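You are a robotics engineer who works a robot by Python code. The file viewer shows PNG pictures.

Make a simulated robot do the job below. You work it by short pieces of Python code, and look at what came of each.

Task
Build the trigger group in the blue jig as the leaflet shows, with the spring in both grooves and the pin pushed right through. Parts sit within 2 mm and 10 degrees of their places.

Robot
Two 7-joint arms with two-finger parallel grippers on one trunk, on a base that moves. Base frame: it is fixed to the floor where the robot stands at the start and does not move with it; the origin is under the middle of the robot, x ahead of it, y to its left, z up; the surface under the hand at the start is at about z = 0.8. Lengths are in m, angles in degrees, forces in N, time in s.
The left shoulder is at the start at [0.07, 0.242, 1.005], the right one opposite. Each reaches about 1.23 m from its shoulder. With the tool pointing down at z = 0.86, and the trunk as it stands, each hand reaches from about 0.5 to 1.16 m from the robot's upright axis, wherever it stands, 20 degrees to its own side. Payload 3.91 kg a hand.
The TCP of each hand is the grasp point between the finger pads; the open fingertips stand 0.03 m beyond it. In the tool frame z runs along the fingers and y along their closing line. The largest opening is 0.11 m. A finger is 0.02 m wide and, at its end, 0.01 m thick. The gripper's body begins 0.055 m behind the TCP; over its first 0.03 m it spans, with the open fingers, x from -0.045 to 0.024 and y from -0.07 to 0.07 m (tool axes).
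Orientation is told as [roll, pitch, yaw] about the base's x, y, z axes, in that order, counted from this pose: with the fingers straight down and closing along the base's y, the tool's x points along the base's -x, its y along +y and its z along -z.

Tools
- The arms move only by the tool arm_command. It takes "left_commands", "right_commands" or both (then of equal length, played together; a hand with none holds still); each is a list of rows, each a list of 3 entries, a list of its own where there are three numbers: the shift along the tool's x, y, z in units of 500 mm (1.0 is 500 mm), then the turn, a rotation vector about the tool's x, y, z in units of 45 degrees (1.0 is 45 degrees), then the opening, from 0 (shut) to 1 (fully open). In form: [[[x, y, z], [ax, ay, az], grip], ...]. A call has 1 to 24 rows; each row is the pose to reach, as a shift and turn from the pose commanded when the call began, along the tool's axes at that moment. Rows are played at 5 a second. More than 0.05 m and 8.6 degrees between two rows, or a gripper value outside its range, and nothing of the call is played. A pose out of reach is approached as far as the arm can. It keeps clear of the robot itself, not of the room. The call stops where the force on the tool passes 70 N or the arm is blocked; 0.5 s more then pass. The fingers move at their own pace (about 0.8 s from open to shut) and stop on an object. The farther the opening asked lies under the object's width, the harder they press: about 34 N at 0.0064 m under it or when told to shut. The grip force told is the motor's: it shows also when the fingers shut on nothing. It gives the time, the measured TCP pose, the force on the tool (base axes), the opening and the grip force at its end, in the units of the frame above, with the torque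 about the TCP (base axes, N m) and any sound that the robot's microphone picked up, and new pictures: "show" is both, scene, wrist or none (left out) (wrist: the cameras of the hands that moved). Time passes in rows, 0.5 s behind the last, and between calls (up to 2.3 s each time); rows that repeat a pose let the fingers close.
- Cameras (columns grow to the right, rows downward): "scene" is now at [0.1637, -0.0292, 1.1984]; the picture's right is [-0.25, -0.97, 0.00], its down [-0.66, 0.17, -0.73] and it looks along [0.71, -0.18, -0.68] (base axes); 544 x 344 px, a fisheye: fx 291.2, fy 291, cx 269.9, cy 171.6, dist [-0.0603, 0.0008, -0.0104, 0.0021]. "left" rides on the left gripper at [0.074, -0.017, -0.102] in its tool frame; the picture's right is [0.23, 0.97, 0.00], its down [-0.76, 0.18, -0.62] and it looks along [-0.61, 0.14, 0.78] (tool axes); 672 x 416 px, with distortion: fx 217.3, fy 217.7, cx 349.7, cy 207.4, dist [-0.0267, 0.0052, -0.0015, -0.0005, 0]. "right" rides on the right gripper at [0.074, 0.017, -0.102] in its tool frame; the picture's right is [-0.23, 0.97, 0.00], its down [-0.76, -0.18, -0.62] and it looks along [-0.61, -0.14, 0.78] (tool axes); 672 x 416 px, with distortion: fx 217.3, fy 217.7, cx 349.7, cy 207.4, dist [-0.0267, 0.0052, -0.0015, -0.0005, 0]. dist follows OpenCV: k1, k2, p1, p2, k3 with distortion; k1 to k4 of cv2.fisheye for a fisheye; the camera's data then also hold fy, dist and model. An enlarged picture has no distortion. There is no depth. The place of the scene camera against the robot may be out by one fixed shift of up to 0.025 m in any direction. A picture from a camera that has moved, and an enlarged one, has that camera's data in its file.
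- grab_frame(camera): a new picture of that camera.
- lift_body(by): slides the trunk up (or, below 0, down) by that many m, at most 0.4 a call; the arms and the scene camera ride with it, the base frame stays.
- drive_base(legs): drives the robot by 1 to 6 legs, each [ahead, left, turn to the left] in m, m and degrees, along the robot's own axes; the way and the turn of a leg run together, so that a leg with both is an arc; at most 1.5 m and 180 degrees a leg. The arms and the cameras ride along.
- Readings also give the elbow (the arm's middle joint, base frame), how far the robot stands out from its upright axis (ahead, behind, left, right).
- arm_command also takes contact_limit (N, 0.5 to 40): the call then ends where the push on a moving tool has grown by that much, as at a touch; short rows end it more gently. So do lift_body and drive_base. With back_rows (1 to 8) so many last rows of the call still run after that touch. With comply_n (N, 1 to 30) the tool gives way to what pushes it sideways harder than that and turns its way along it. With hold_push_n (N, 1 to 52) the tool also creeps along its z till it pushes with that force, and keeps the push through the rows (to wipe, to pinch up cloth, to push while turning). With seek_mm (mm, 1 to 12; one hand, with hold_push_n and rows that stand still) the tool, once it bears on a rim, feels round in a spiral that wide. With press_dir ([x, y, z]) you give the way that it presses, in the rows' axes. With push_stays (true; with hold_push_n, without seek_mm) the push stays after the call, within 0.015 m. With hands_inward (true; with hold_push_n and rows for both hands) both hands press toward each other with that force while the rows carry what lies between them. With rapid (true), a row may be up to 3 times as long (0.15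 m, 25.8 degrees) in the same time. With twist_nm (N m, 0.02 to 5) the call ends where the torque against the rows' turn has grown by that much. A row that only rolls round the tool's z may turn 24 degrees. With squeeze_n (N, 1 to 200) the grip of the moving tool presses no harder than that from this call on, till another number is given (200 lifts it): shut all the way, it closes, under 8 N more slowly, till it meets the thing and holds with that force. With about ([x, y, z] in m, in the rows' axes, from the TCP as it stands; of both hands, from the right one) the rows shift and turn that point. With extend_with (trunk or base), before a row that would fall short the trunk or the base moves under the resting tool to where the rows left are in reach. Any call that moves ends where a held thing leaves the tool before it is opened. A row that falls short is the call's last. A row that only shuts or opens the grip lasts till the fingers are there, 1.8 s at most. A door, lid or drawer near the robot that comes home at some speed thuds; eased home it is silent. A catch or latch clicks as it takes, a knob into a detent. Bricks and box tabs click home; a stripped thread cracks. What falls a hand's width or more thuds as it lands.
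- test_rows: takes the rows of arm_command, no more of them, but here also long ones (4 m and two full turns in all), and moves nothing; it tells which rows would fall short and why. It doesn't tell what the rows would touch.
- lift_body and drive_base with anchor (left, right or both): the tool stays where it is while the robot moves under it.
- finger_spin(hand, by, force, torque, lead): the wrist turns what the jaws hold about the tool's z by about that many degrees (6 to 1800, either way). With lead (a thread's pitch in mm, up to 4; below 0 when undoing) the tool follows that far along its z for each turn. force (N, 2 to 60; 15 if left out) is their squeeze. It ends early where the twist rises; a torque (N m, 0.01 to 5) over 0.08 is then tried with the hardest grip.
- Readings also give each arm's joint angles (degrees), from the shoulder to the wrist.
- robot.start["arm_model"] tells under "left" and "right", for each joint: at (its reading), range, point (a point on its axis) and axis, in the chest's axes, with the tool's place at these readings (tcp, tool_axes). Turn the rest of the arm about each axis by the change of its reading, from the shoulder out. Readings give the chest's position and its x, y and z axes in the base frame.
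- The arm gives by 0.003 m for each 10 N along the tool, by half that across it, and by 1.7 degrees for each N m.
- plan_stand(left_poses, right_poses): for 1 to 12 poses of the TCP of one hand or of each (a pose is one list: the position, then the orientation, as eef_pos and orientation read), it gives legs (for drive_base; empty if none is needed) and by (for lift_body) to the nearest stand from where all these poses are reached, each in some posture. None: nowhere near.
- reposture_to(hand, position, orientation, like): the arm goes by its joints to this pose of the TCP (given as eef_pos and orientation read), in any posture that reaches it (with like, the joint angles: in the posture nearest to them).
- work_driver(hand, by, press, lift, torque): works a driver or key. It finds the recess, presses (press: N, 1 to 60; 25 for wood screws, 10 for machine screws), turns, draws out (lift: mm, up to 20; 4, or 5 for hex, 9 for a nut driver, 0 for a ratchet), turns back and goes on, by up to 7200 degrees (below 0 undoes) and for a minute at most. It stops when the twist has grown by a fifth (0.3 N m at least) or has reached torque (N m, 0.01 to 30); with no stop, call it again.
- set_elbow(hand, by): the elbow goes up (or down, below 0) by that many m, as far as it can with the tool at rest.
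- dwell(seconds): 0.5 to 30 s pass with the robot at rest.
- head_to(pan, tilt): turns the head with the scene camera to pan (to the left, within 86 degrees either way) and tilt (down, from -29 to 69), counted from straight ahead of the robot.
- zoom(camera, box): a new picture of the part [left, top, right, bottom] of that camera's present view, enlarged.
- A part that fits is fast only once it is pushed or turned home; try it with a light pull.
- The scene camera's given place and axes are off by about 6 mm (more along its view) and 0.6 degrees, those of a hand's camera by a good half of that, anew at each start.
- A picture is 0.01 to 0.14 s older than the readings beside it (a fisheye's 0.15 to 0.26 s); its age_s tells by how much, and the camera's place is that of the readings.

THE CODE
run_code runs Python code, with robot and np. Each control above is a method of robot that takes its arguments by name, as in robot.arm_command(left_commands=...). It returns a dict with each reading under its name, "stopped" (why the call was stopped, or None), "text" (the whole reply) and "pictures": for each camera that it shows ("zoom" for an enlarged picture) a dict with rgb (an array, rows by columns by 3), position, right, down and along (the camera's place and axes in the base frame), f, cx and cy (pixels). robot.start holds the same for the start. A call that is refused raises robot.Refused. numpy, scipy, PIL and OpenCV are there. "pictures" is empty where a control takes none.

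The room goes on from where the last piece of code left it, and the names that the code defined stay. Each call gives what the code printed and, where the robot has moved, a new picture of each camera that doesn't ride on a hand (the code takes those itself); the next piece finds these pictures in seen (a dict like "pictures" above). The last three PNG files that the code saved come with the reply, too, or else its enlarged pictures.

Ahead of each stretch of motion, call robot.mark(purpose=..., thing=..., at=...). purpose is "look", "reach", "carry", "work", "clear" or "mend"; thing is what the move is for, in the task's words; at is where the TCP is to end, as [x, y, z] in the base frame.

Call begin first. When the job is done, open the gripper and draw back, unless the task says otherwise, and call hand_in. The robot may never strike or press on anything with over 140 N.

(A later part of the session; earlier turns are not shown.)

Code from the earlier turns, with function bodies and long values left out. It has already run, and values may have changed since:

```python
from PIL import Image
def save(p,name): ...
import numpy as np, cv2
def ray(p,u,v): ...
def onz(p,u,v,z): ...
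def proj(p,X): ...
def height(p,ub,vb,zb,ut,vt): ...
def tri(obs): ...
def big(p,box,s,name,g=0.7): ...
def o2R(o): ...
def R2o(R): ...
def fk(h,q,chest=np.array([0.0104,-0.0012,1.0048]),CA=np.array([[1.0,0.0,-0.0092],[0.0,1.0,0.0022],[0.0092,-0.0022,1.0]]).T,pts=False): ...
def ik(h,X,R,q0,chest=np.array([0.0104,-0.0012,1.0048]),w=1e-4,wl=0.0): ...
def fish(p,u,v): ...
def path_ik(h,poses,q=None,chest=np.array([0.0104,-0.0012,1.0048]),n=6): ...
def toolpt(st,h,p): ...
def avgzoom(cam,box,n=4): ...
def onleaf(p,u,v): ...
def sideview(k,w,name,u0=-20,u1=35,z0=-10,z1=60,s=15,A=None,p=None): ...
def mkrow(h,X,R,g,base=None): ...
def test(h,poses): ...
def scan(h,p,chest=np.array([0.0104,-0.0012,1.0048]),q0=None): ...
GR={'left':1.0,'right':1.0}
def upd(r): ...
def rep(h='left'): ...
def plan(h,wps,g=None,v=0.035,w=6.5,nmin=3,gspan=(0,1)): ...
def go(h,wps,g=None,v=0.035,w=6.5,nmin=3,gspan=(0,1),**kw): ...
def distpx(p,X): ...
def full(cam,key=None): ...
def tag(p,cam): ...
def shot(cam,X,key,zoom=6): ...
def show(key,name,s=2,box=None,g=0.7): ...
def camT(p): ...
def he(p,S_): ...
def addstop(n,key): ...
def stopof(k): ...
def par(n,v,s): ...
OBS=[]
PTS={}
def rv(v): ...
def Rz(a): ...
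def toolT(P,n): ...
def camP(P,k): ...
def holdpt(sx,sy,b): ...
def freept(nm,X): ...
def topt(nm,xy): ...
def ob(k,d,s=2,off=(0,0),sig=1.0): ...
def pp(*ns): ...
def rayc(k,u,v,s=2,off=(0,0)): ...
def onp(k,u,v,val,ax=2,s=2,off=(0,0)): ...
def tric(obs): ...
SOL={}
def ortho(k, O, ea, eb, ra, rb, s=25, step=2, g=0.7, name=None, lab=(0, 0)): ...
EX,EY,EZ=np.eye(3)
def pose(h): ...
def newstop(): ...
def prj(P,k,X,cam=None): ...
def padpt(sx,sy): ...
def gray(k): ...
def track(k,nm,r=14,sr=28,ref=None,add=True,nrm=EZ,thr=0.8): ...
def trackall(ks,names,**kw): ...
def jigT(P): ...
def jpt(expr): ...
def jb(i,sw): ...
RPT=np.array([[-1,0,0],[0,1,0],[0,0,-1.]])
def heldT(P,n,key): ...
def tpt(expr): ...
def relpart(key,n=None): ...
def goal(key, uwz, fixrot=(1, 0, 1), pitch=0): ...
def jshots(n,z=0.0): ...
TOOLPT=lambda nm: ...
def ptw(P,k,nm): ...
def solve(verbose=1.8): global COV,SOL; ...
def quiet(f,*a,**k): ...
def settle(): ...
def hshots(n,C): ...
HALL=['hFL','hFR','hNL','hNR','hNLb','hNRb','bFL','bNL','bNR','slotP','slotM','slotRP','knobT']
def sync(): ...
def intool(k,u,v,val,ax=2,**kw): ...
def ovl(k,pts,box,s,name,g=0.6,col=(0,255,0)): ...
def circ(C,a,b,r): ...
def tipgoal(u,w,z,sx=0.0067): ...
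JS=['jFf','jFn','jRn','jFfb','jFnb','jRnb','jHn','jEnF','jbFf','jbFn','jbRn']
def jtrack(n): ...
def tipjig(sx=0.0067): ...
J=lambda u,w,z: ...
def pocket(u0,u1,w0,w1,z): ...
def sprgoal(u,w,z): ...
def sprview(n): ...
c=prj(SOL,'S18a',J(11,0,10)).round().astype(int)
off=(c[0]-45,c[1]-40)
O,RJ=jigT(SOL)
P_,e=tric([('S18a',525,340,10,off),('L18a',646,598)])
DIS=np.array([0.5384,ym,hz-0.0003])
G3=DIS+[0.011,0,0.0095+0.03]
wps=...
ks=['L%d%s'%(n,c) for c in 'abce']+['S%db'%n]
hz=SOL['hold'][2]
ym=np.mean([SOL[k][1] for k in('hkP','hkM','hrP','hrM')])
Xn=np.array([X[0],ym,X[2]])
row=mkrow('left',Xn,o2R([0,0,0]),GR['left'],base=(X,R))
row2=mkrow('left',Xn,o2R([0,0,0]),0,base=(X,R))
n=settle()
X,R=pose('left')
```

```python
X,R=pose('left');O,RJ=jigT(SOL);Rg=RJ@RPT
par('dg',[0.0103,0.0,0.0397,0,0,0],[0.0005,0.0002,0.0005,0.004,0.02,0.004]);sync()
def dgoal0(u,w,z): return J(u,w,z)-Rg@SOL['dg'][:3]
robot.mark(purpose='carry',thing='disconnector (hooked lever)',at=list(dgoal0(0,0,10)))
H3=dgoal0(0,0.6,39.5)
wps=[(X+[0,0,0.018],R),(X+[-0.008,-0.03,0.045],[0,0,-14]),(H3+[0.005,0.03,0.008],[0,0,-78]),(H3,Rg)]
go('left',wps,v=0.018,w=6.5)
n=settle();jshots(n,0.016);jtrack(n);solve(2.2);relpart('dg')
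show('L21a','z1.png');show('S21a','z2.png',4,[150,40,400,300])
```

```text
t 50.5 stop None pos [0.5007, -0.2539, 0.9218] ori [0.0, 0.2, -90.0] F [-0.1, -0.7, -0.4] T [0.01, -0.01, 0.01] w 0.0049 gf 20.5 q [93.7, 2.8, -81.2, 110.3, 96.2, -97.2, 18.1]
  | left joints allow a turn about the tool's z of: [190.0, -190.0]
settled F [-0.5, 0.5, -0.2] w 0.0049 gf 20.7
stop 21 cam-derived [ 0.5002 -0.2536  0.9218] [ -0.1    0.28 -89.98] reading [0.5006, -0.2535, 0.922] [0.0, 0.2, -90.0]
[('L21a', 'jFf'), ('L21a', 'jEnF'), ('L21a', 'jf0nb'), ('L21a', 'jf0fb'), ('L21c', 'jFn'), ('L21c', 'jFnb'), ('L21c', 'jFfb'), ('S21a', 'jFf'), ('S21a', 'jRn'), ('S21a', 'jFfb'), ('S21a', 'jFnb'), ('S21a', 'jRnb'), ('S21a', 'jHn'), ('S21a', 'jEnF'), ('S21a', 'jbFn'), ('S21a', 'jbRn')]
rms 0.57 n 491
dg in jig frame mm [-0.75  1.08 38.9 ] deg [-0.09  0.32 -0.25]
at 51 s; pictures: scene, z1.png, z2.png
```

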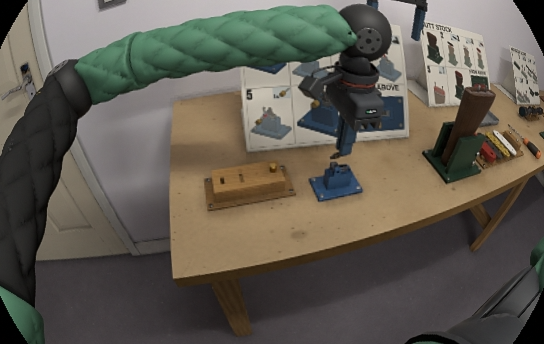

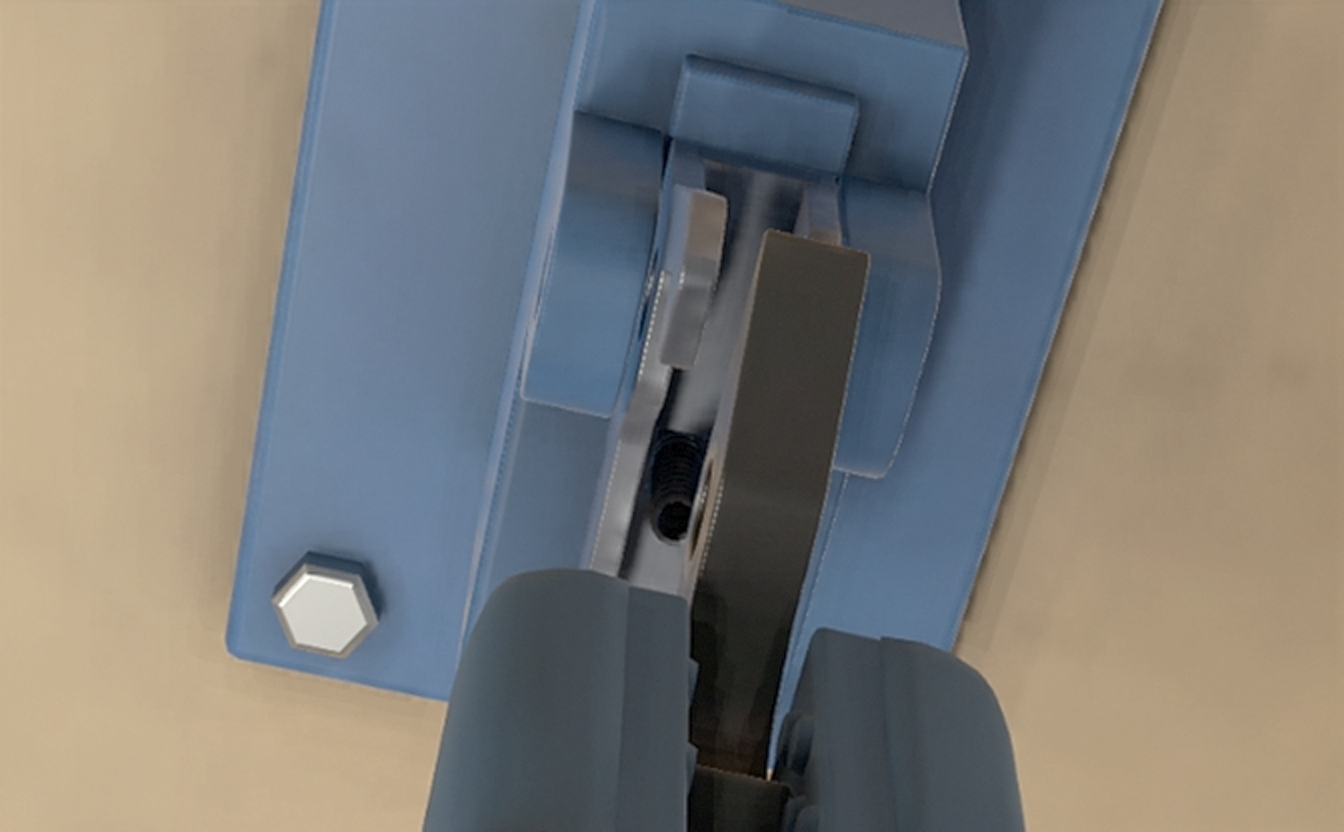

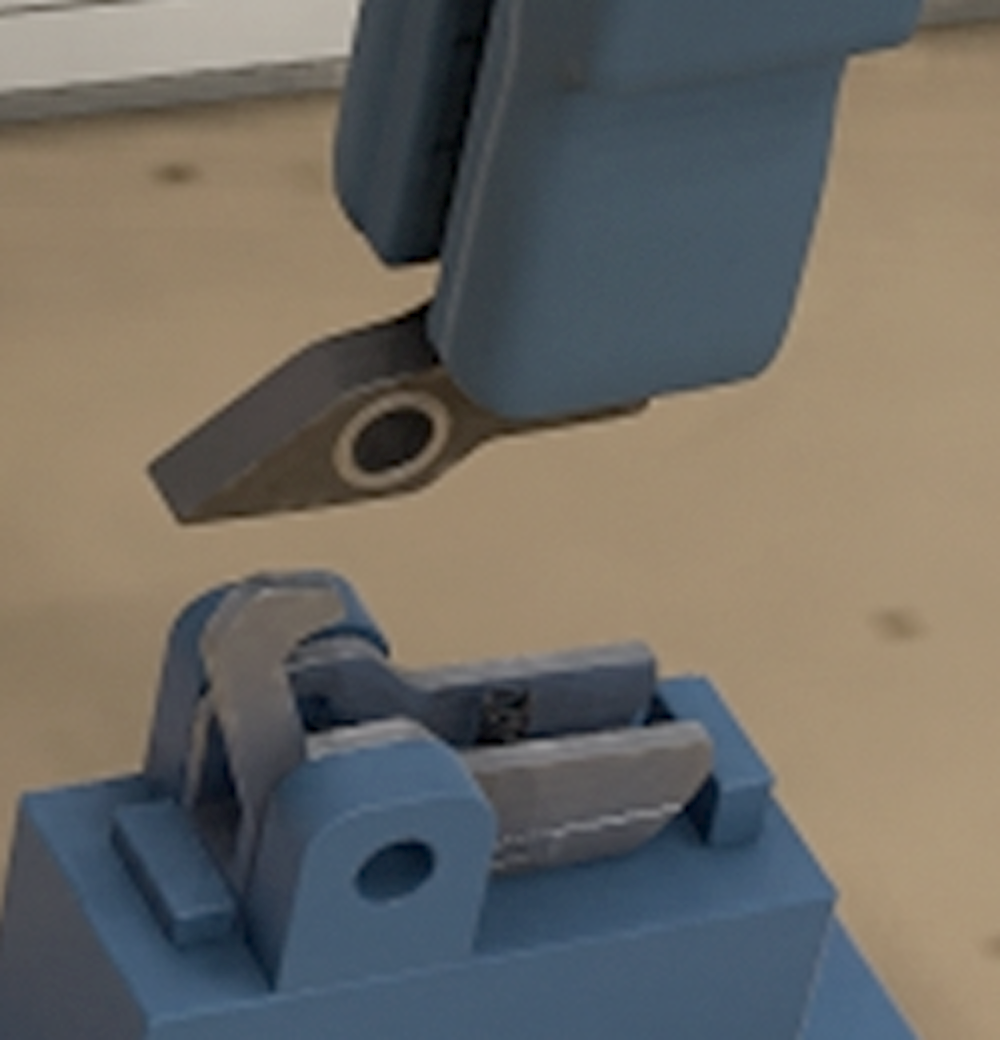

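```python
par('dd',[-0.015,-0.005,0.0027],[0.001,0.001,0.0001]);sync()
def dpt(f):
    def g(P,n):
        O,R=heldT(P,n,'dg');return O+R@np.array(f(P['dd']))
    return g
PTS['dNn']=dpt(lambda d:(d[0],-d[2],d[1]));PTS['dNf']=dpt(lambda d:(d[0],d[2],d[1]));PTS['dHn']=dpt(lambda d:(0,-d[2],0))
ob('S21a',{'dNn':(182,524),'dNf':(147,469),'dHn':(392,440),'pFp':(388,268)},s=4,off=(150,40))
ob('L21a',{'dNn':(766,229),'dNf':(869,253),'dHn':(705,510),'pFm':(688,599),'pFp':(818,628),'jbRn':(324,612)})
ob('L20a',{'dNn':(722,86),'dNf':(822,108)},sig=1.5)
solve(2.0);d,a=relpart('dg');pp('dg','dd');O,RJ=jigT(SOL)
Op,Rp=heldT(SOL,21,'dg')
ortho('S21a',Op+Rp@[0,-0.0027,0],Rp[:,0],Rp[:,2],(-18,22),(-8,10),s=28,step=1,name='z1.png')
Image.fromarray(np.vstack([ortho(k,O+[0,0,z],RJ[:,0],RJ[:,1],(-14,28),(-6.5,6.5),s=28,step=1,g=0.5) for k,z in (('L18a',0.004),('L18a',0.0155),('L21a',0.0315))])).save('z2.png')
print('spring top now',RJ.T@(tric([('S21a',508,700,4,(150,40)),('L21a',674,520)])[0]-O)*1000)
```

```text
rms 0.57 n 503
   L1e jFfb [-2.1 -0.9]
   L8a jFf [2.  1.1]
dg in jig frame mm [-0.49  1.15 38.78] deg [-0.09  0.49 -0.16]
dg [10.17  0.01 39.39 -0.25  2.34  0.95] +- [ 0.19  0.08  0.35  3.96 19.32  3.64]
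dd [-13.84  -4.22   2.7 ] +- [0.19 0.43 0.05]
spring top now [12.5327 -0.4451 12.585 ]
at 51 s; pictures: z1.png, z2.png
```

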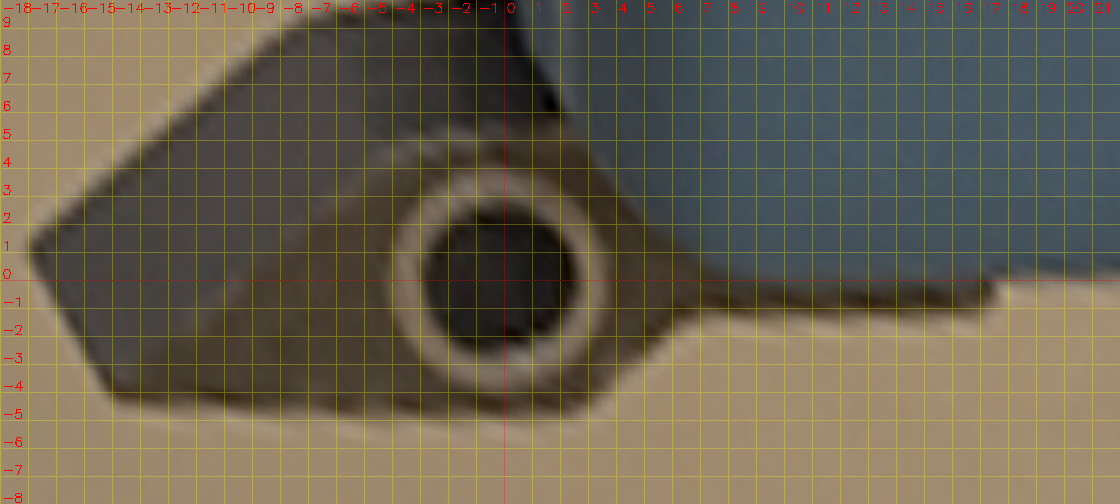

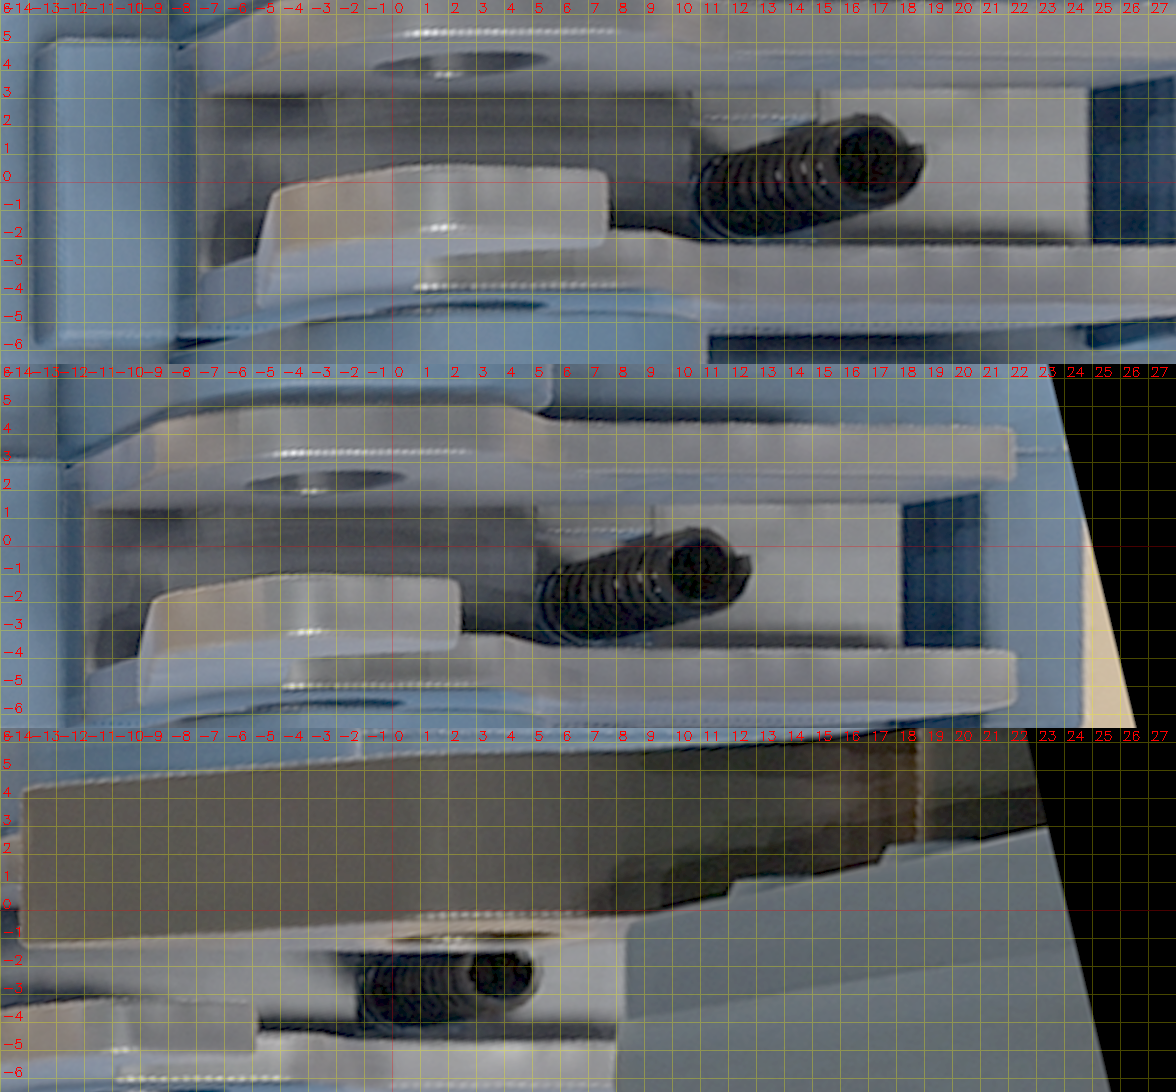

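```python
go('left',[goal('dg',[0.1,0.6,30],fixrot=(0,0,0)),goal('dg',[0.1,0.3,21.8],fixrot=(0,0,0))],v=0.004,contact_limit=3)
def dstop():
    n=settle();jshots(n,0.008);jtrack(n)
    quiet(trackall,['S%da'%n],['dHn'],thr=0.85,sr=8,r=9,nrm=EX)
    print([o[1] for o in OBS if o[0]=='S%da'%n and o[1][0]=='d'])
    solve(2.2);relpart('dg');O,RJ=jigT(SOL);Op,Rp=heldT(SOL,n,'dg')
    show('L%da'%n,'z1.png')
    c=prj(SOL,'S%da'%n,J(4,0,16)).round().astype(int)
    ovl('S%da'%n,[circ(Op+Rp@[-0.00015,-0.0027,0],Rp[:,0],Rp[:,2],0.0037),circ(PTS['pFp'](SOL,n),Rp[:,0],Rp[:,2],0.0002),circ(PTS['dNn'](SOL,n),Rp[:,0],Rp[:,2],0.0002)],[c[0]-85,c[1]-70,c[0]+95,c[1]+70],6,'z2.png',g=0.55)
    return n,(c[0]-85,c[1]-70)
n,off=dstop()
```

```text
t 52.4 stop None pos [0.4982, -0.2538, 0.9051] ori [0.0, 0.2, -90.0] F [-0.5, 0.3, -0.7] T [-0.03, -0.02, -0.02] w 0.0049 gf 20.9 q [92.7, 2.8, -82.3, 110.8, 94.9, -96.4, 18.3]
  | left joints allow a turn about the tool's z of: [190.0, -150.0]
settled F [0.6, 0.3, -0.1] w 0.0049 gf 20.7
stop 22 cam-derived [ 0.4986 -0.2546  0.9048] [ -0.12   0.37 -89.97] reading [0.4984, -0.2538, 0.9051] [0.0, 0.2, -89.9]
[('L22a', 'jFf'), ('L22a', 'jEnF'), ('L22a', 'jf0nb'), ('L22c', 'jFn'), ('L22c', 'jFnb'), ('L22c', 'jFfb'), ('S22a', 'jFf'), ('S22a', 'jRn'), ('S22a', 'jFfb'), ('S22a', 'jFnb'), ('S22a', 'jRnb'), ('S22a', 'jHn'), ('S22a', 'jEnF'), ('S22a', 'jbFn'), ('S22a', 'jbRn')]
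['dHn']
rms 0.57 n 519
dg in jig frame mm [-0.3   0.18 21.97] deg [-0.13  0.5  -0.22]
at 53 s; pictures: scene, z1.png, z2.png
```

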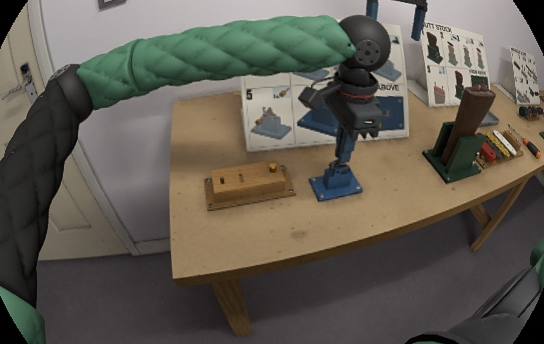

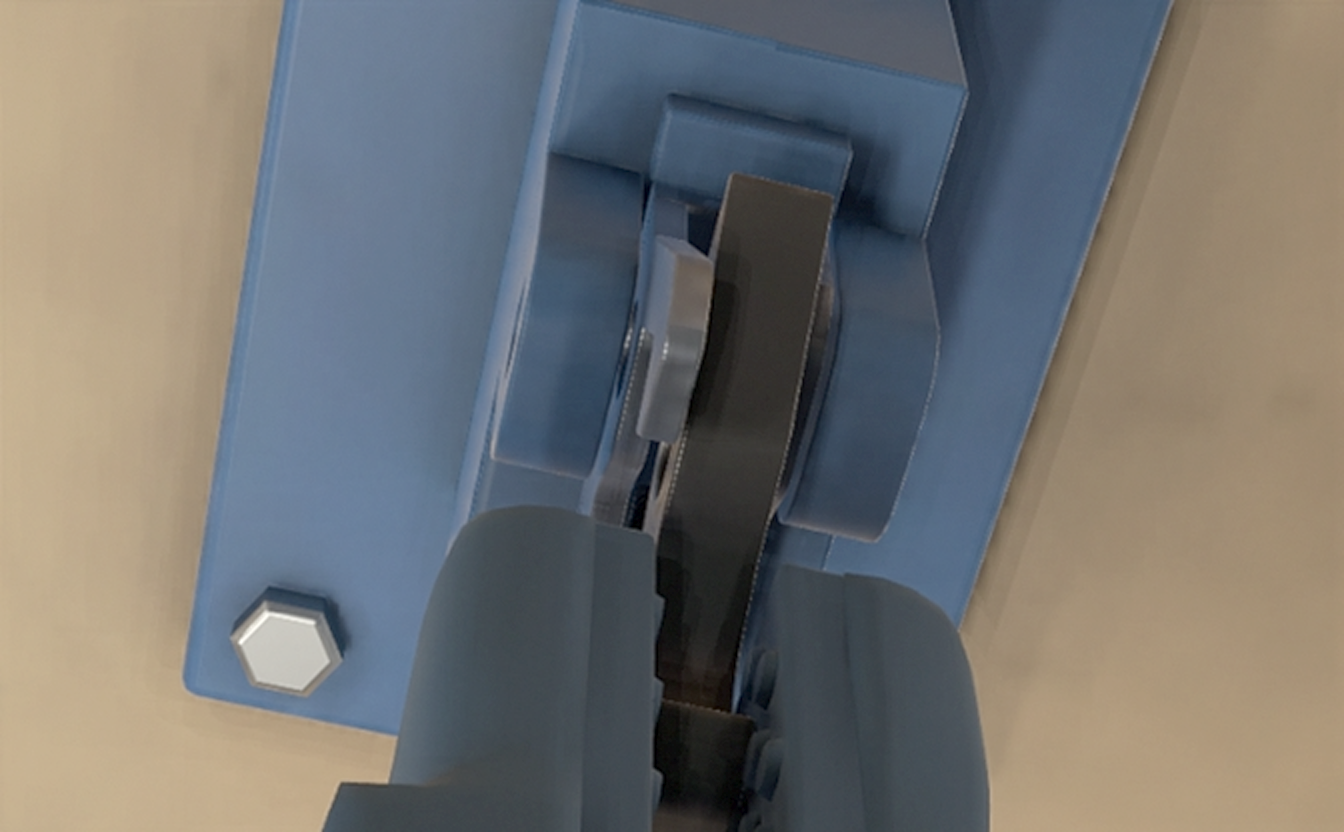

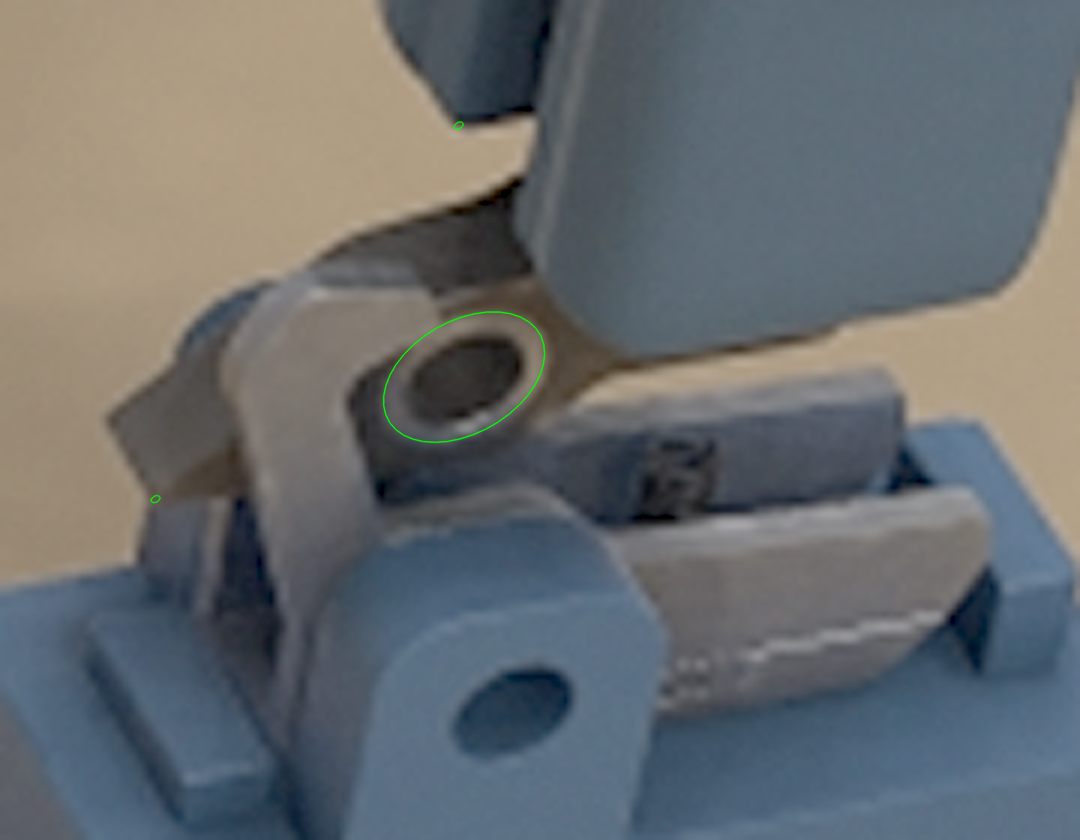

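```python
go('left',[goal('dg',[-0.1,0.15,19.5],fixrot=(0,0,0)),goal('dg',[0.0,-0.1,15.2],fixrot=(0,0,0))],v=0.0015,contact_limit=3)
n,off=dstop()
```

```text
t 54.5 stop None pos [0.4989, -0.2556, 0.8971] ori [0.0, 0.2, -89.9] F [-0.1, -0.3, -0.1] T [-0.02, -0.02, 0.01] w 0.0049 gf 20.9 q [92.3, 2.8, -82.8, 110.8, 94.3, -96.1, 18.3]
  | left joints allow a turn about the tool's z of: [190.0, -150.0]
settled F [0.0, 0.1, 0.8] w 0.0049 gf 20.7
stop 23 cam-derived [ 0.4996 -0.2543  0.8977] [ -0.15   0.29 -89.9 ] reading [0.499, -0.2556, 0.8972] [0.0, 0.2, -89.9]
[('L23a', 'jFf'), ('L23a', 'jEnF'), ('L23a', 'jf0nb'), ('L23c', 'jFn'), ('L23c', 'jFnb'), ('L23c', 'jFfb'), ('S23a', 'jFf'), ('S23a', 'jRn'), ('S23a', 'jFfb'), ('S23a', 'jFnb'), ('S23a', 'jRnb'), ('S23a', 'jHn'), ('S23a', 'jEnF'), ('S23a', 'jbFn'), ('S23a', 'jbRn')]
[]
rms 0.57 n 534
   L1e jFfb [-2.3 -0.9]
dg in jig frame mm [ 0.31  0.38 14.97] deg [-0.16  0.42 -0.17]
at 55 s; pictures: scene, z1.png, z2.png
```

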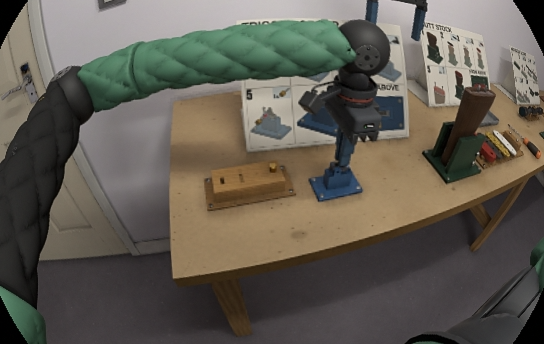

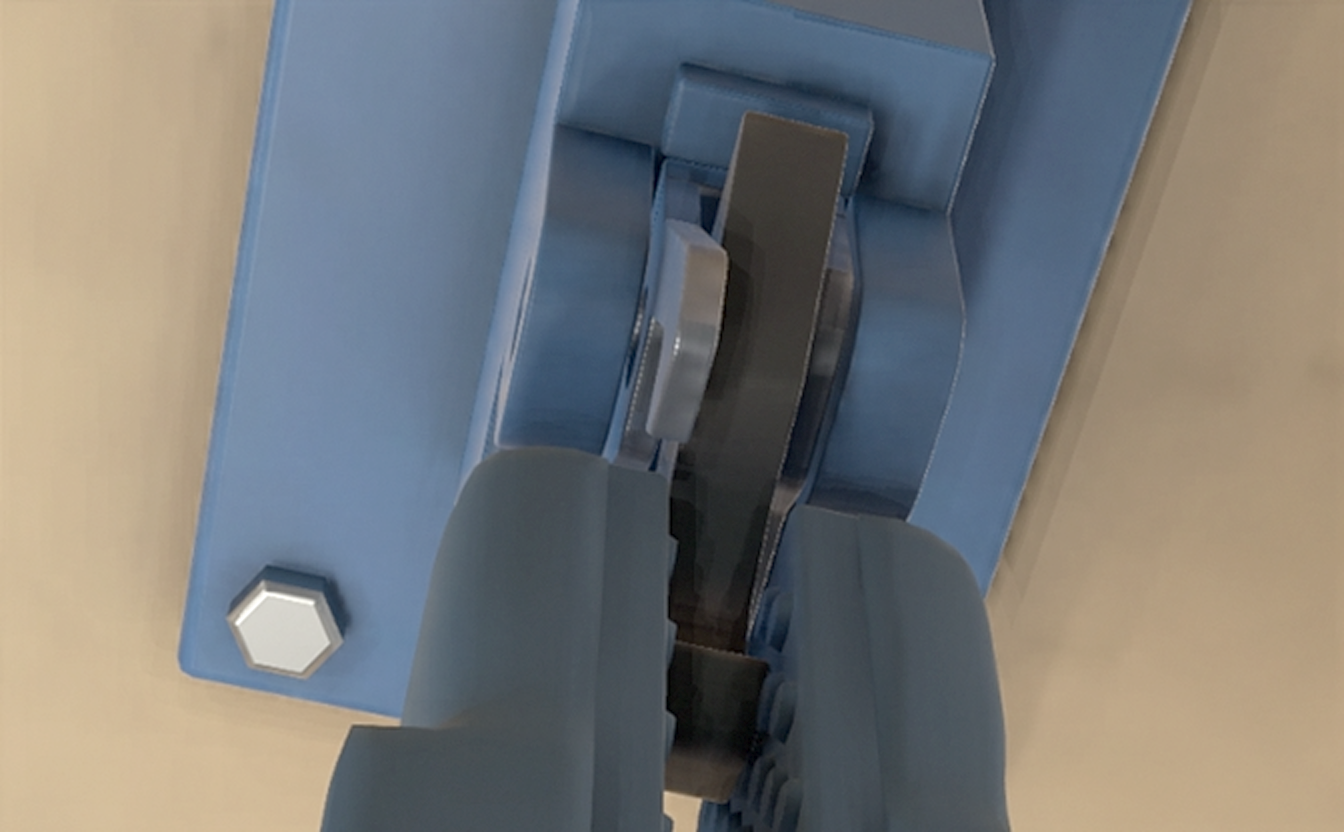

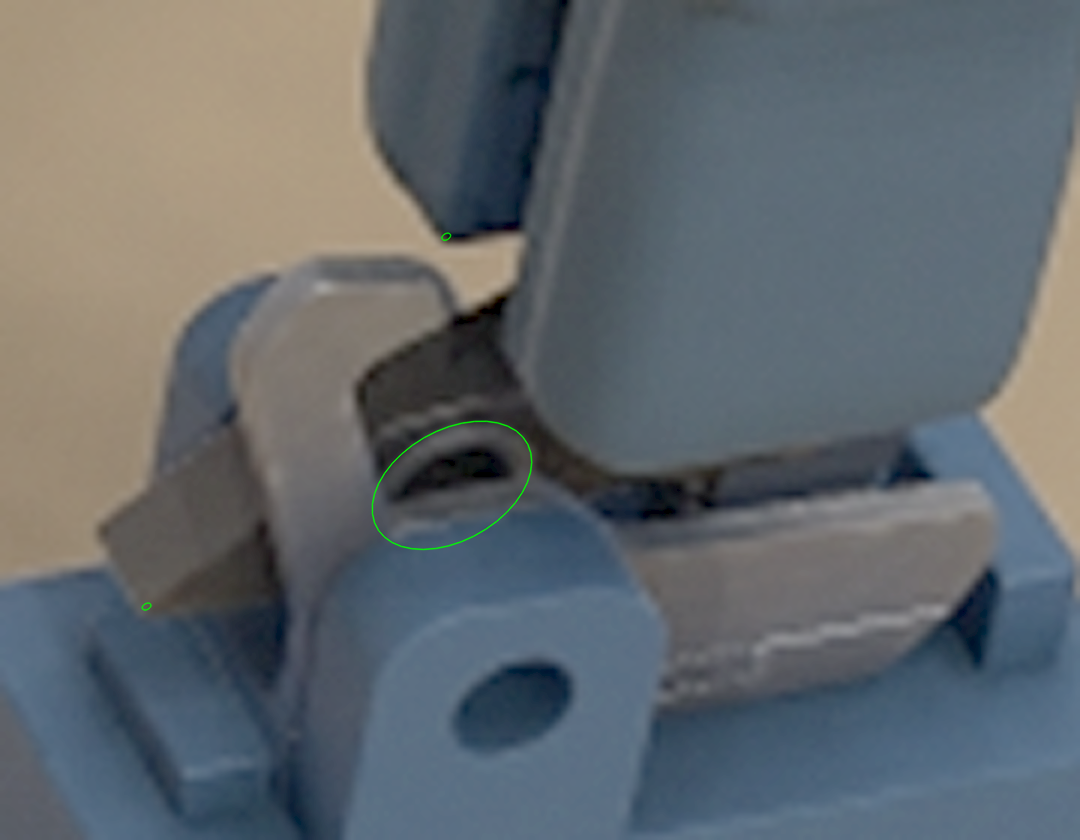

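```python
ob('S23a',{'pFp':(448,241),'dNn':(145,613)},s=6,off=off);ob('L23a',{'dNn':(744,110),'dNf':(849,133),'jbRn':(284,632),'pFm':(669,475),'pFp':(798,504)});ob('L22a',{'dNn':(731,172),'dNf':(835,195),'jbRn':(285,650)})
solve(2.4);relpart('dg',22);relpart('dg');O,RJ=jigT(SOL)
Image.fromarray(np.vstack([ortho(k,O+[0,0,z],RJ[:,0],RJ[:,1],(-20,16),(-7,7),s=28,step=1,g=0.5) for k,z in (('L21a',0.0155),('L22a',0.0155),('L23a',0.0155))])).save('z1.png')
Image.fromarray(np.vstack([ortho(k,O+RJ@[0,-0.0051,0],RJ[:,0],EZ,(-16,30),(-1,34),s=16,step=2,g=0.5) for k in ('S22a','S23a')])).save('z2.png')
```

```text
rms 0.58 n 544
dg in jig frame mm [-0.28  0.21 21.84] deg [-0.12  0.51 -0.09]
dg in jig frame mm [ 0.41  0.43 14.59] deg [-0.15  0.48 -0.05]
at 55 s; pictures: z1.png, z2.png
```

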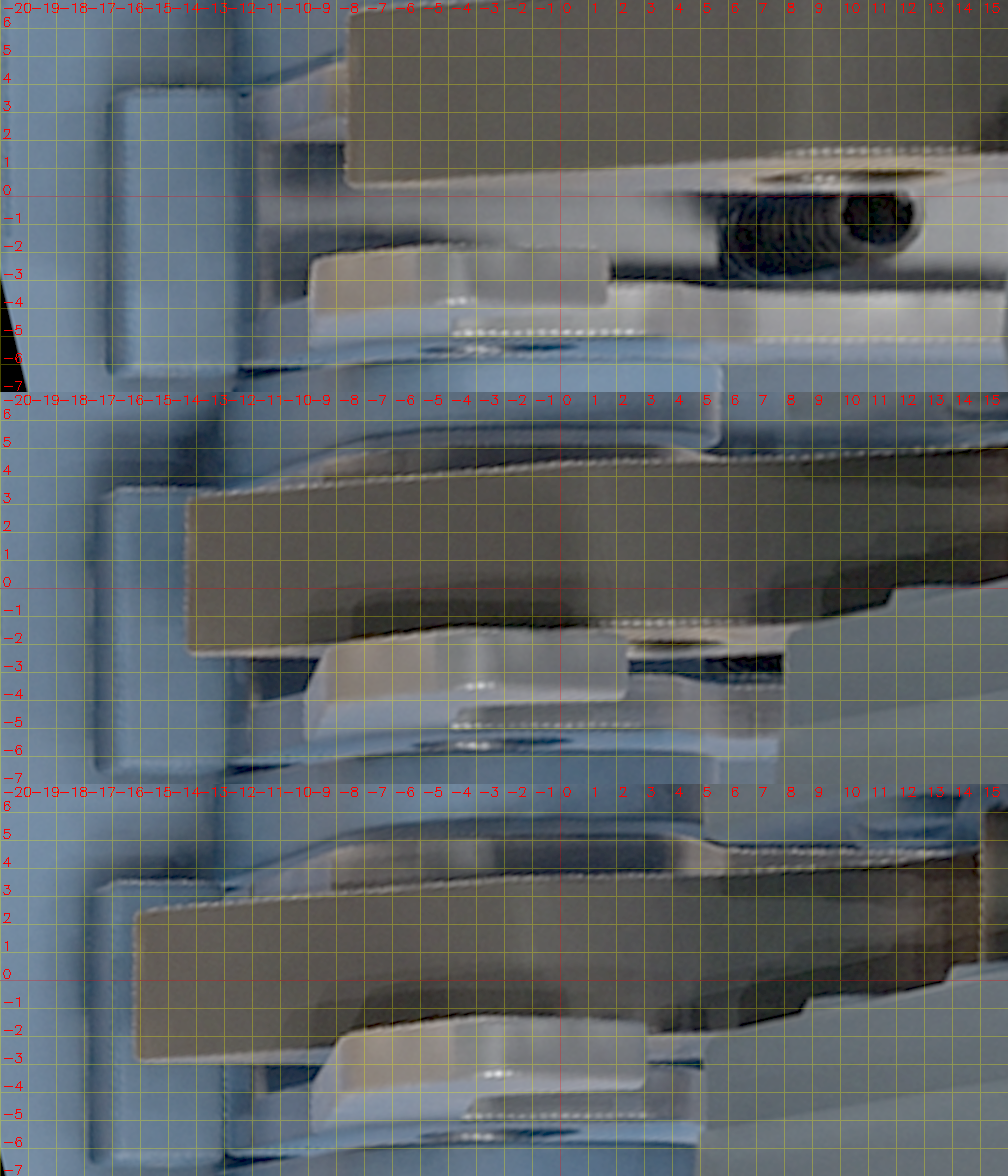

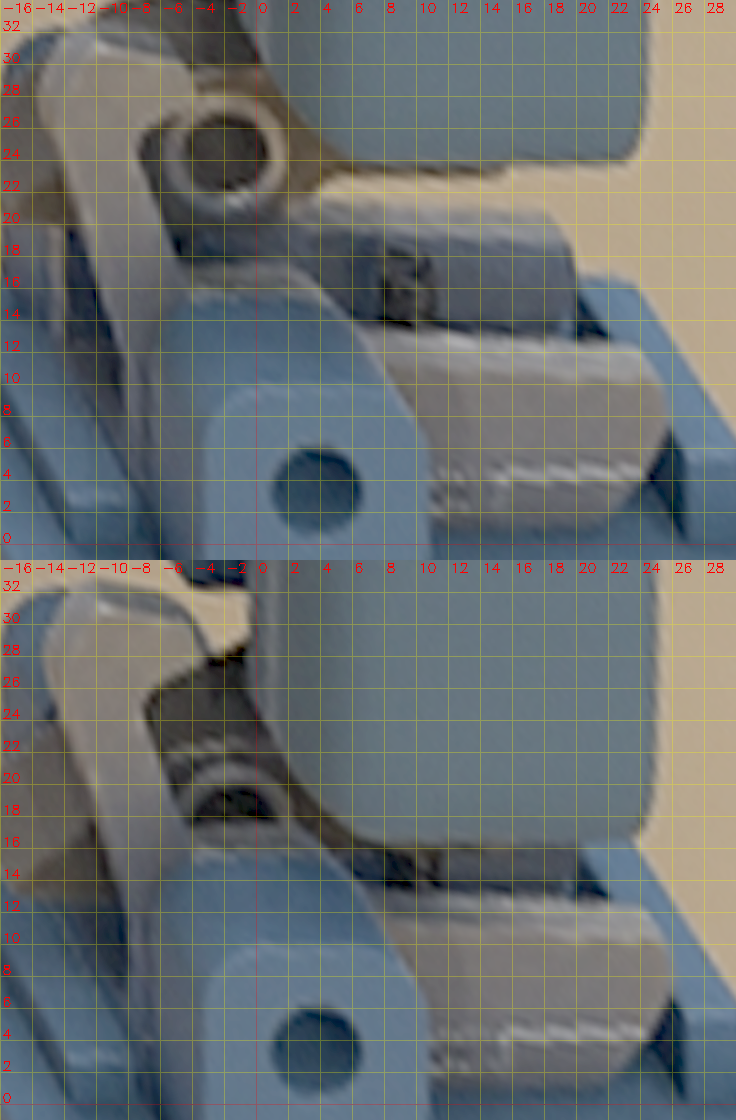

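```python
go('left',[goal('dg',[0.35,-0.45,14.9],fixrot=(0,0,0))],v=0.002,nmin=2)
n,off=dstop()
```

```text
t 55.5 stop None pos [0.4982, -0.2551, 0.8978] ori [0.0, 0.2, -89.9] F [0.4, 0.0, -0.3] T [0.0, 0.0, -0.02] w 0.0049 gf 20.0 q [92.3, 2.7, -82.7, 110.8, 94.4, -96.1, 18.4]
  | left joints allow a turn about the tool's z of: [190.0, -150.0]
settled F [-0.5, -0.5, -0.3] w 0.0049 gf 20.5
stop 24 cam-derived [ 0.4979 -0.2551  0.897 ] [ -0.1    0.36 -90.11] reading [0.4982, -0.2551, 0.8978] [0.0, 0.2, -89.9]
[('L24a', 'jFf'), ('L24a', 'jEnF'), ('L24a', 'jf0nb'), ('L24a', 'jf0fb'), ('L24c', 'jFn'), ('L24c', 'jFnb'), ('L24c', 'jFfb'), ('S24a', 'jFf'), ('S24a', 'jRn'), ('S24a', 'jFfb'), ('S24a', 'jFnb'), ('S24a', 'jRnb'), ('S24a', 'jHn'), ('S24a', 'jEnF'), ('S24a', 'jbFn'), ('S24a', 'jbRn')]
[]
rms 0.58 n 560
   L1e jFfb [-2.3 -1. ]
dg in jig frame mm [ 0.89 -0.56 14.81] deg [-0.14  0.46 -0.26]
at 56 s; pictures: scene, z1.png, z2.png
```

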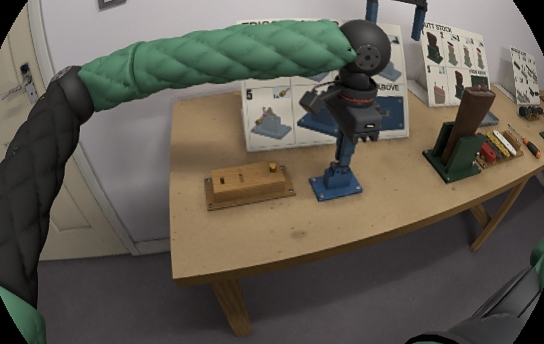

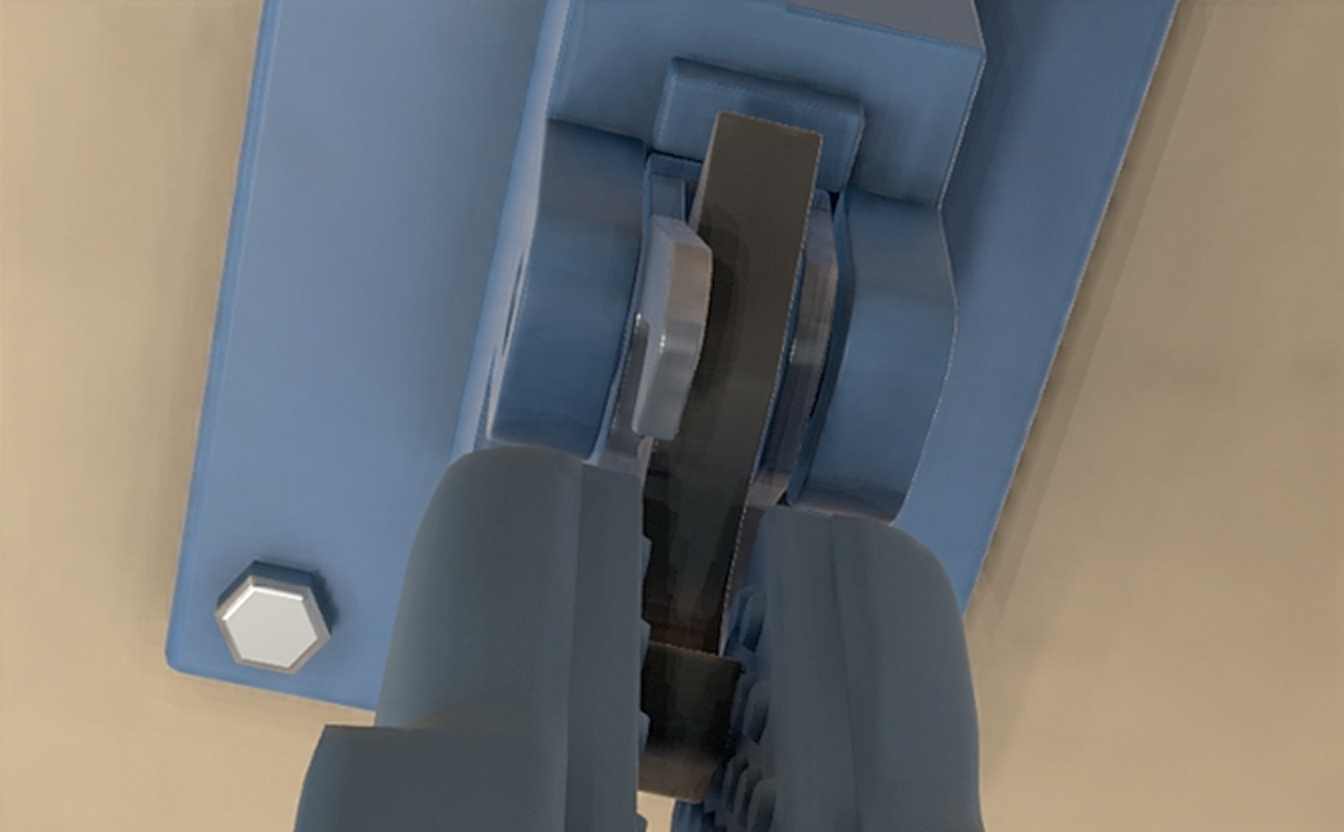

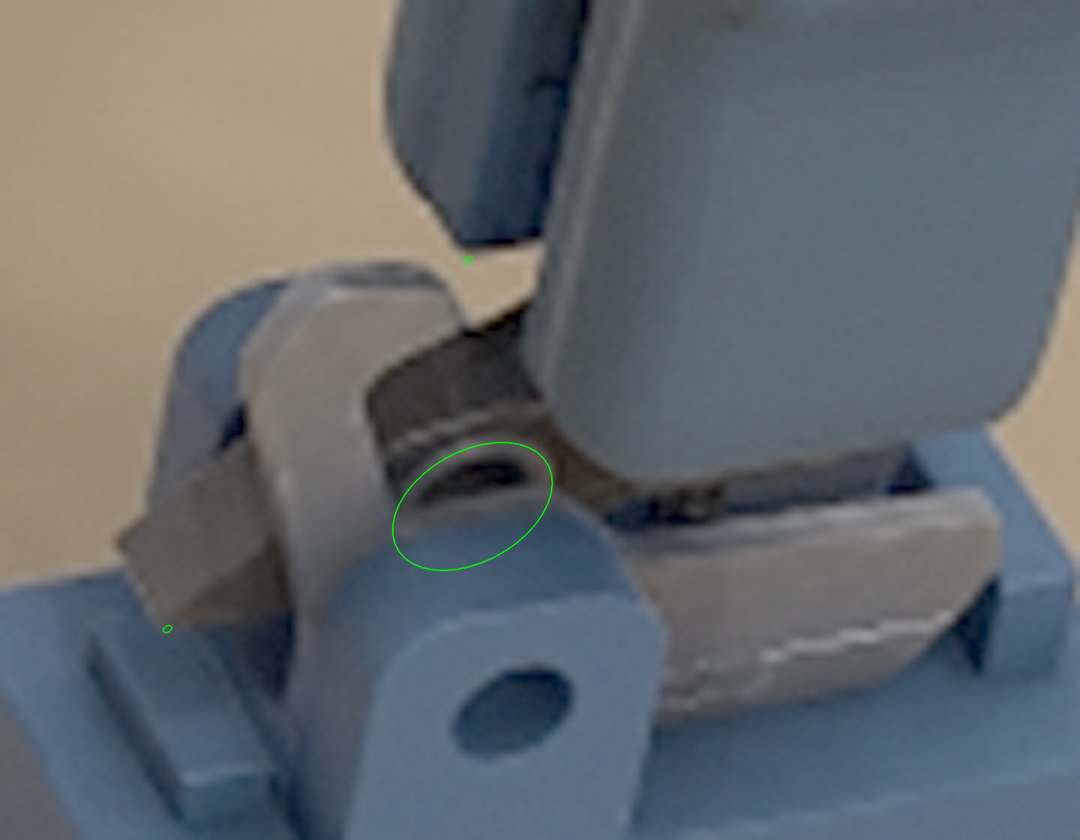

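```python
ob('S24a',{'pFp':(466,251),'dNn':(165,624)},s=6,off=off);ob('L24a',{'dNn':(719,110),'dNf':(824,134),'jbRn':(272,628),'pFm':(643,475),'pFp':(772,504)})
solve(2.4);relpart('dg',23);relpart('dg');O,RJ=jigT(SOL)
Image.fromarray(np.vstack([ortho(k,O+[0,0,z],RJ[:,0],RJ[:,1],(-20,16),(-7,7),s=28,step=1,g=0.5) for k,z in (('L22a',0.0155),('L23a',0.0155),('L24a',0.0155))])).save('z1.png')
Image.fromarray(np.vstack([ortho(k,O+RJ@[0,w,0],RJ[:,0],EZ,(-8,28),(6,20),s=26,step=2,g=0.4) for k,w in (('S22a',-0.0004),('S23a',-0.0003),('S24a',-0.0006))])).save('z2.png')
```

```text
rms 0.59 n 567
dg in jig frame mm [ 0.4   0.43 14.6 ] deg [-0.16  0.49 -0.05]
dg in jig frame mm [ 0.86 -0.54 14.89] deg [-0.12  0.52 -0.19]
at 56 s; pictures: z1.png, z2.png
```

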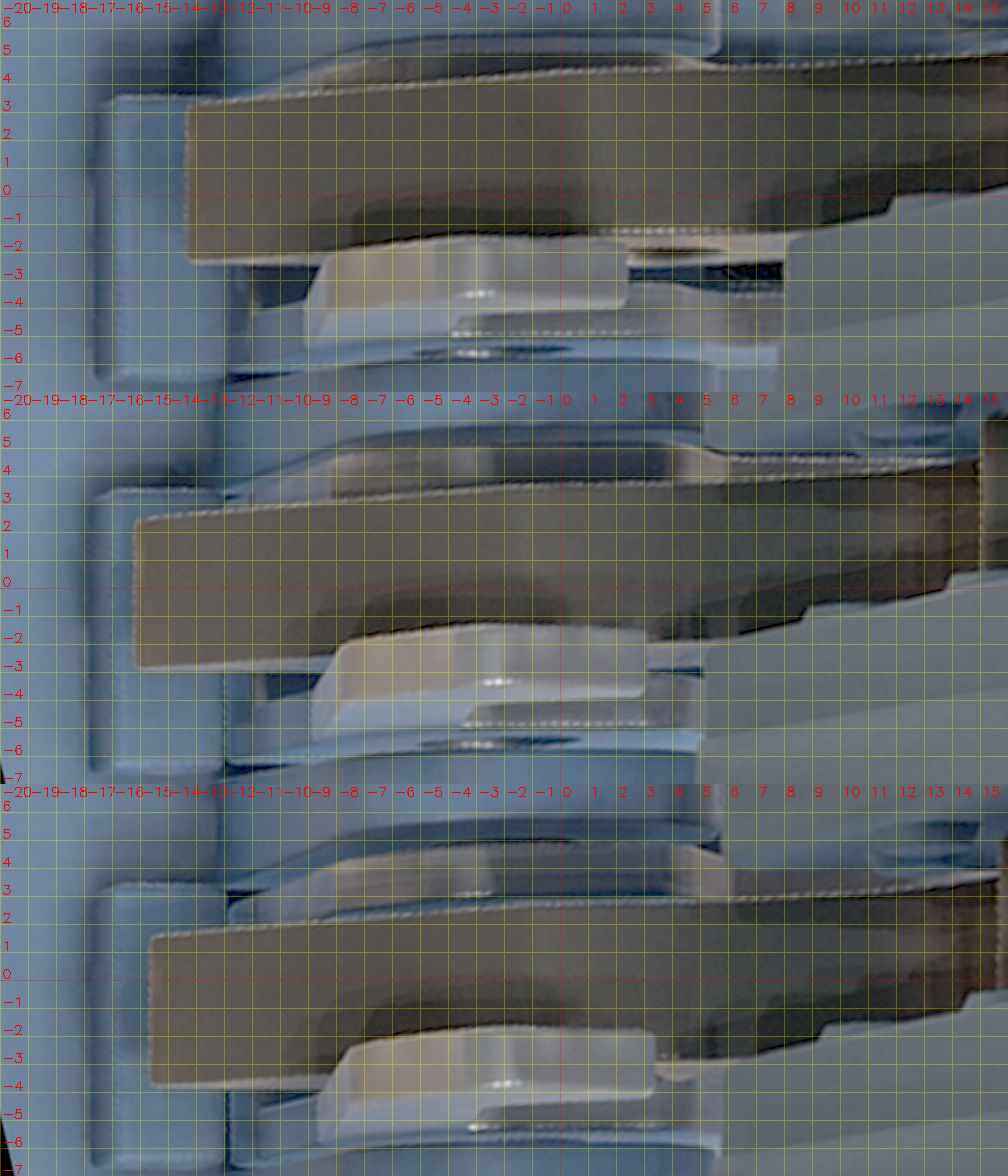

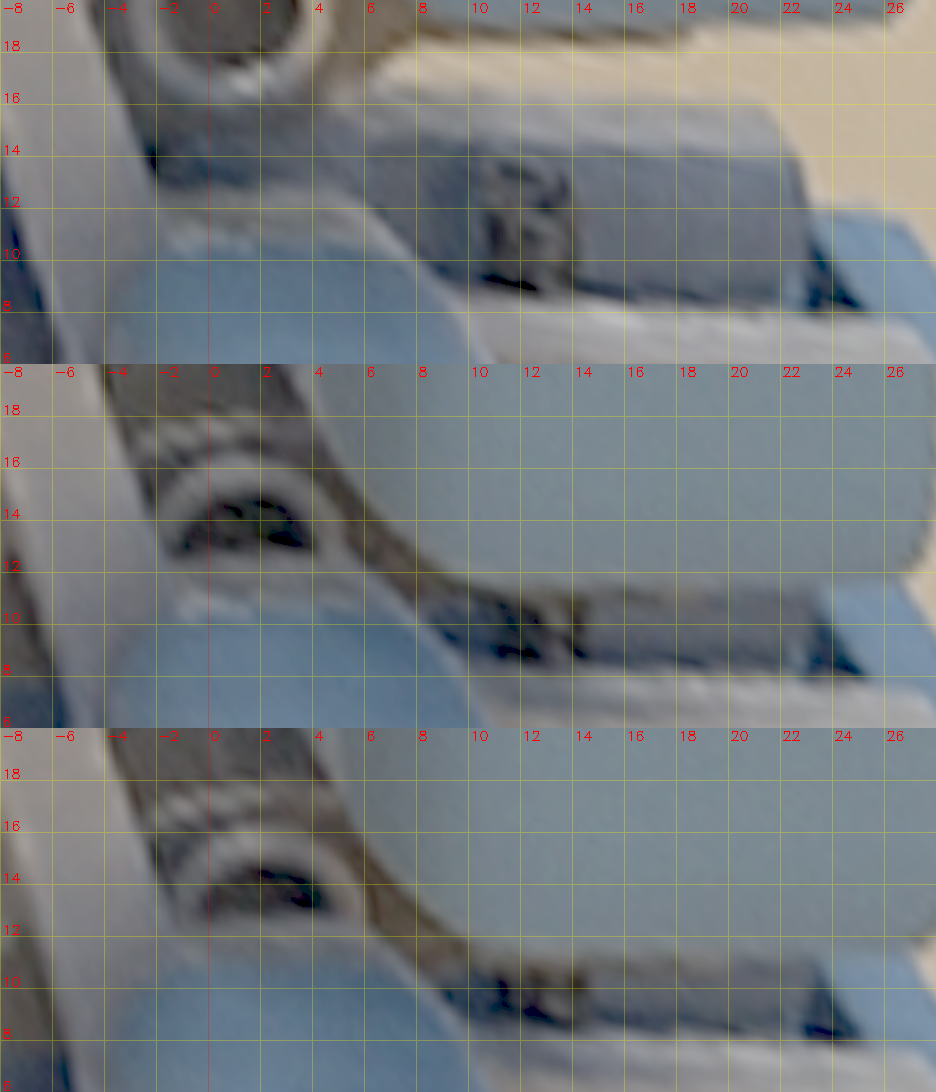

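```python
go('left',[goal('dg',[0.45,-0.5,14.0],fixrot=(0,0,0)),goal('dg',[0.4,-0.45,10.0],fixrot=(0,0,0))],v=0.0007,contact_limit=3)
n,off=dstop()
```

```text
t 58.0 stop None pos [0.4972, -0.252, 0.8924] ori [0.0, 0.2, -89.9] F [0.3, -0.5, -0.9] T [0.0, 0.02, 0.01] w 0.0049 gf 20.7 q [92.0, 2.9, -83.0, 111.1, 94.0, -95.9, 18.4]
  | left joints allow a turn about the tool's z of: [190.0, -150.0]
settled F [0.0, 0.3, -0.6] w 0.0049 gf 21.1
stop 25 cam-derived [ 0.4985 -0.253   0.8923] [ -0.1    0.29 -89.97] reading [0.4971, -0.2521, 0.8924] [0.0, 0.2, -89.9]
[('L25a', 'jFf'), ('L25a', 'jEnF'), ('L25c', 'jFnb'), ('L25c', 'jFfb'), ('S25a', 'jFf'), ('S25a', 'jRn'), ('S25a', 'jFfb'), ('S25a', 'jFnb'), ('S25a', 'jRnb'), ('S25a', 'jHn'), ('S25a', 'jEnF'), ('S25a', 'jbFn'), ('S25a', 'jbRn')]
[]
rms 0.59 n 580
   L1e jFfb [-2.4 -1. ]
dg in jig frame mm [-0.66 -0.72 10.44] deg [-0.18  0.45 -0.1 ]
at 59 s; pictures: scene, z1.png, z2.png
```

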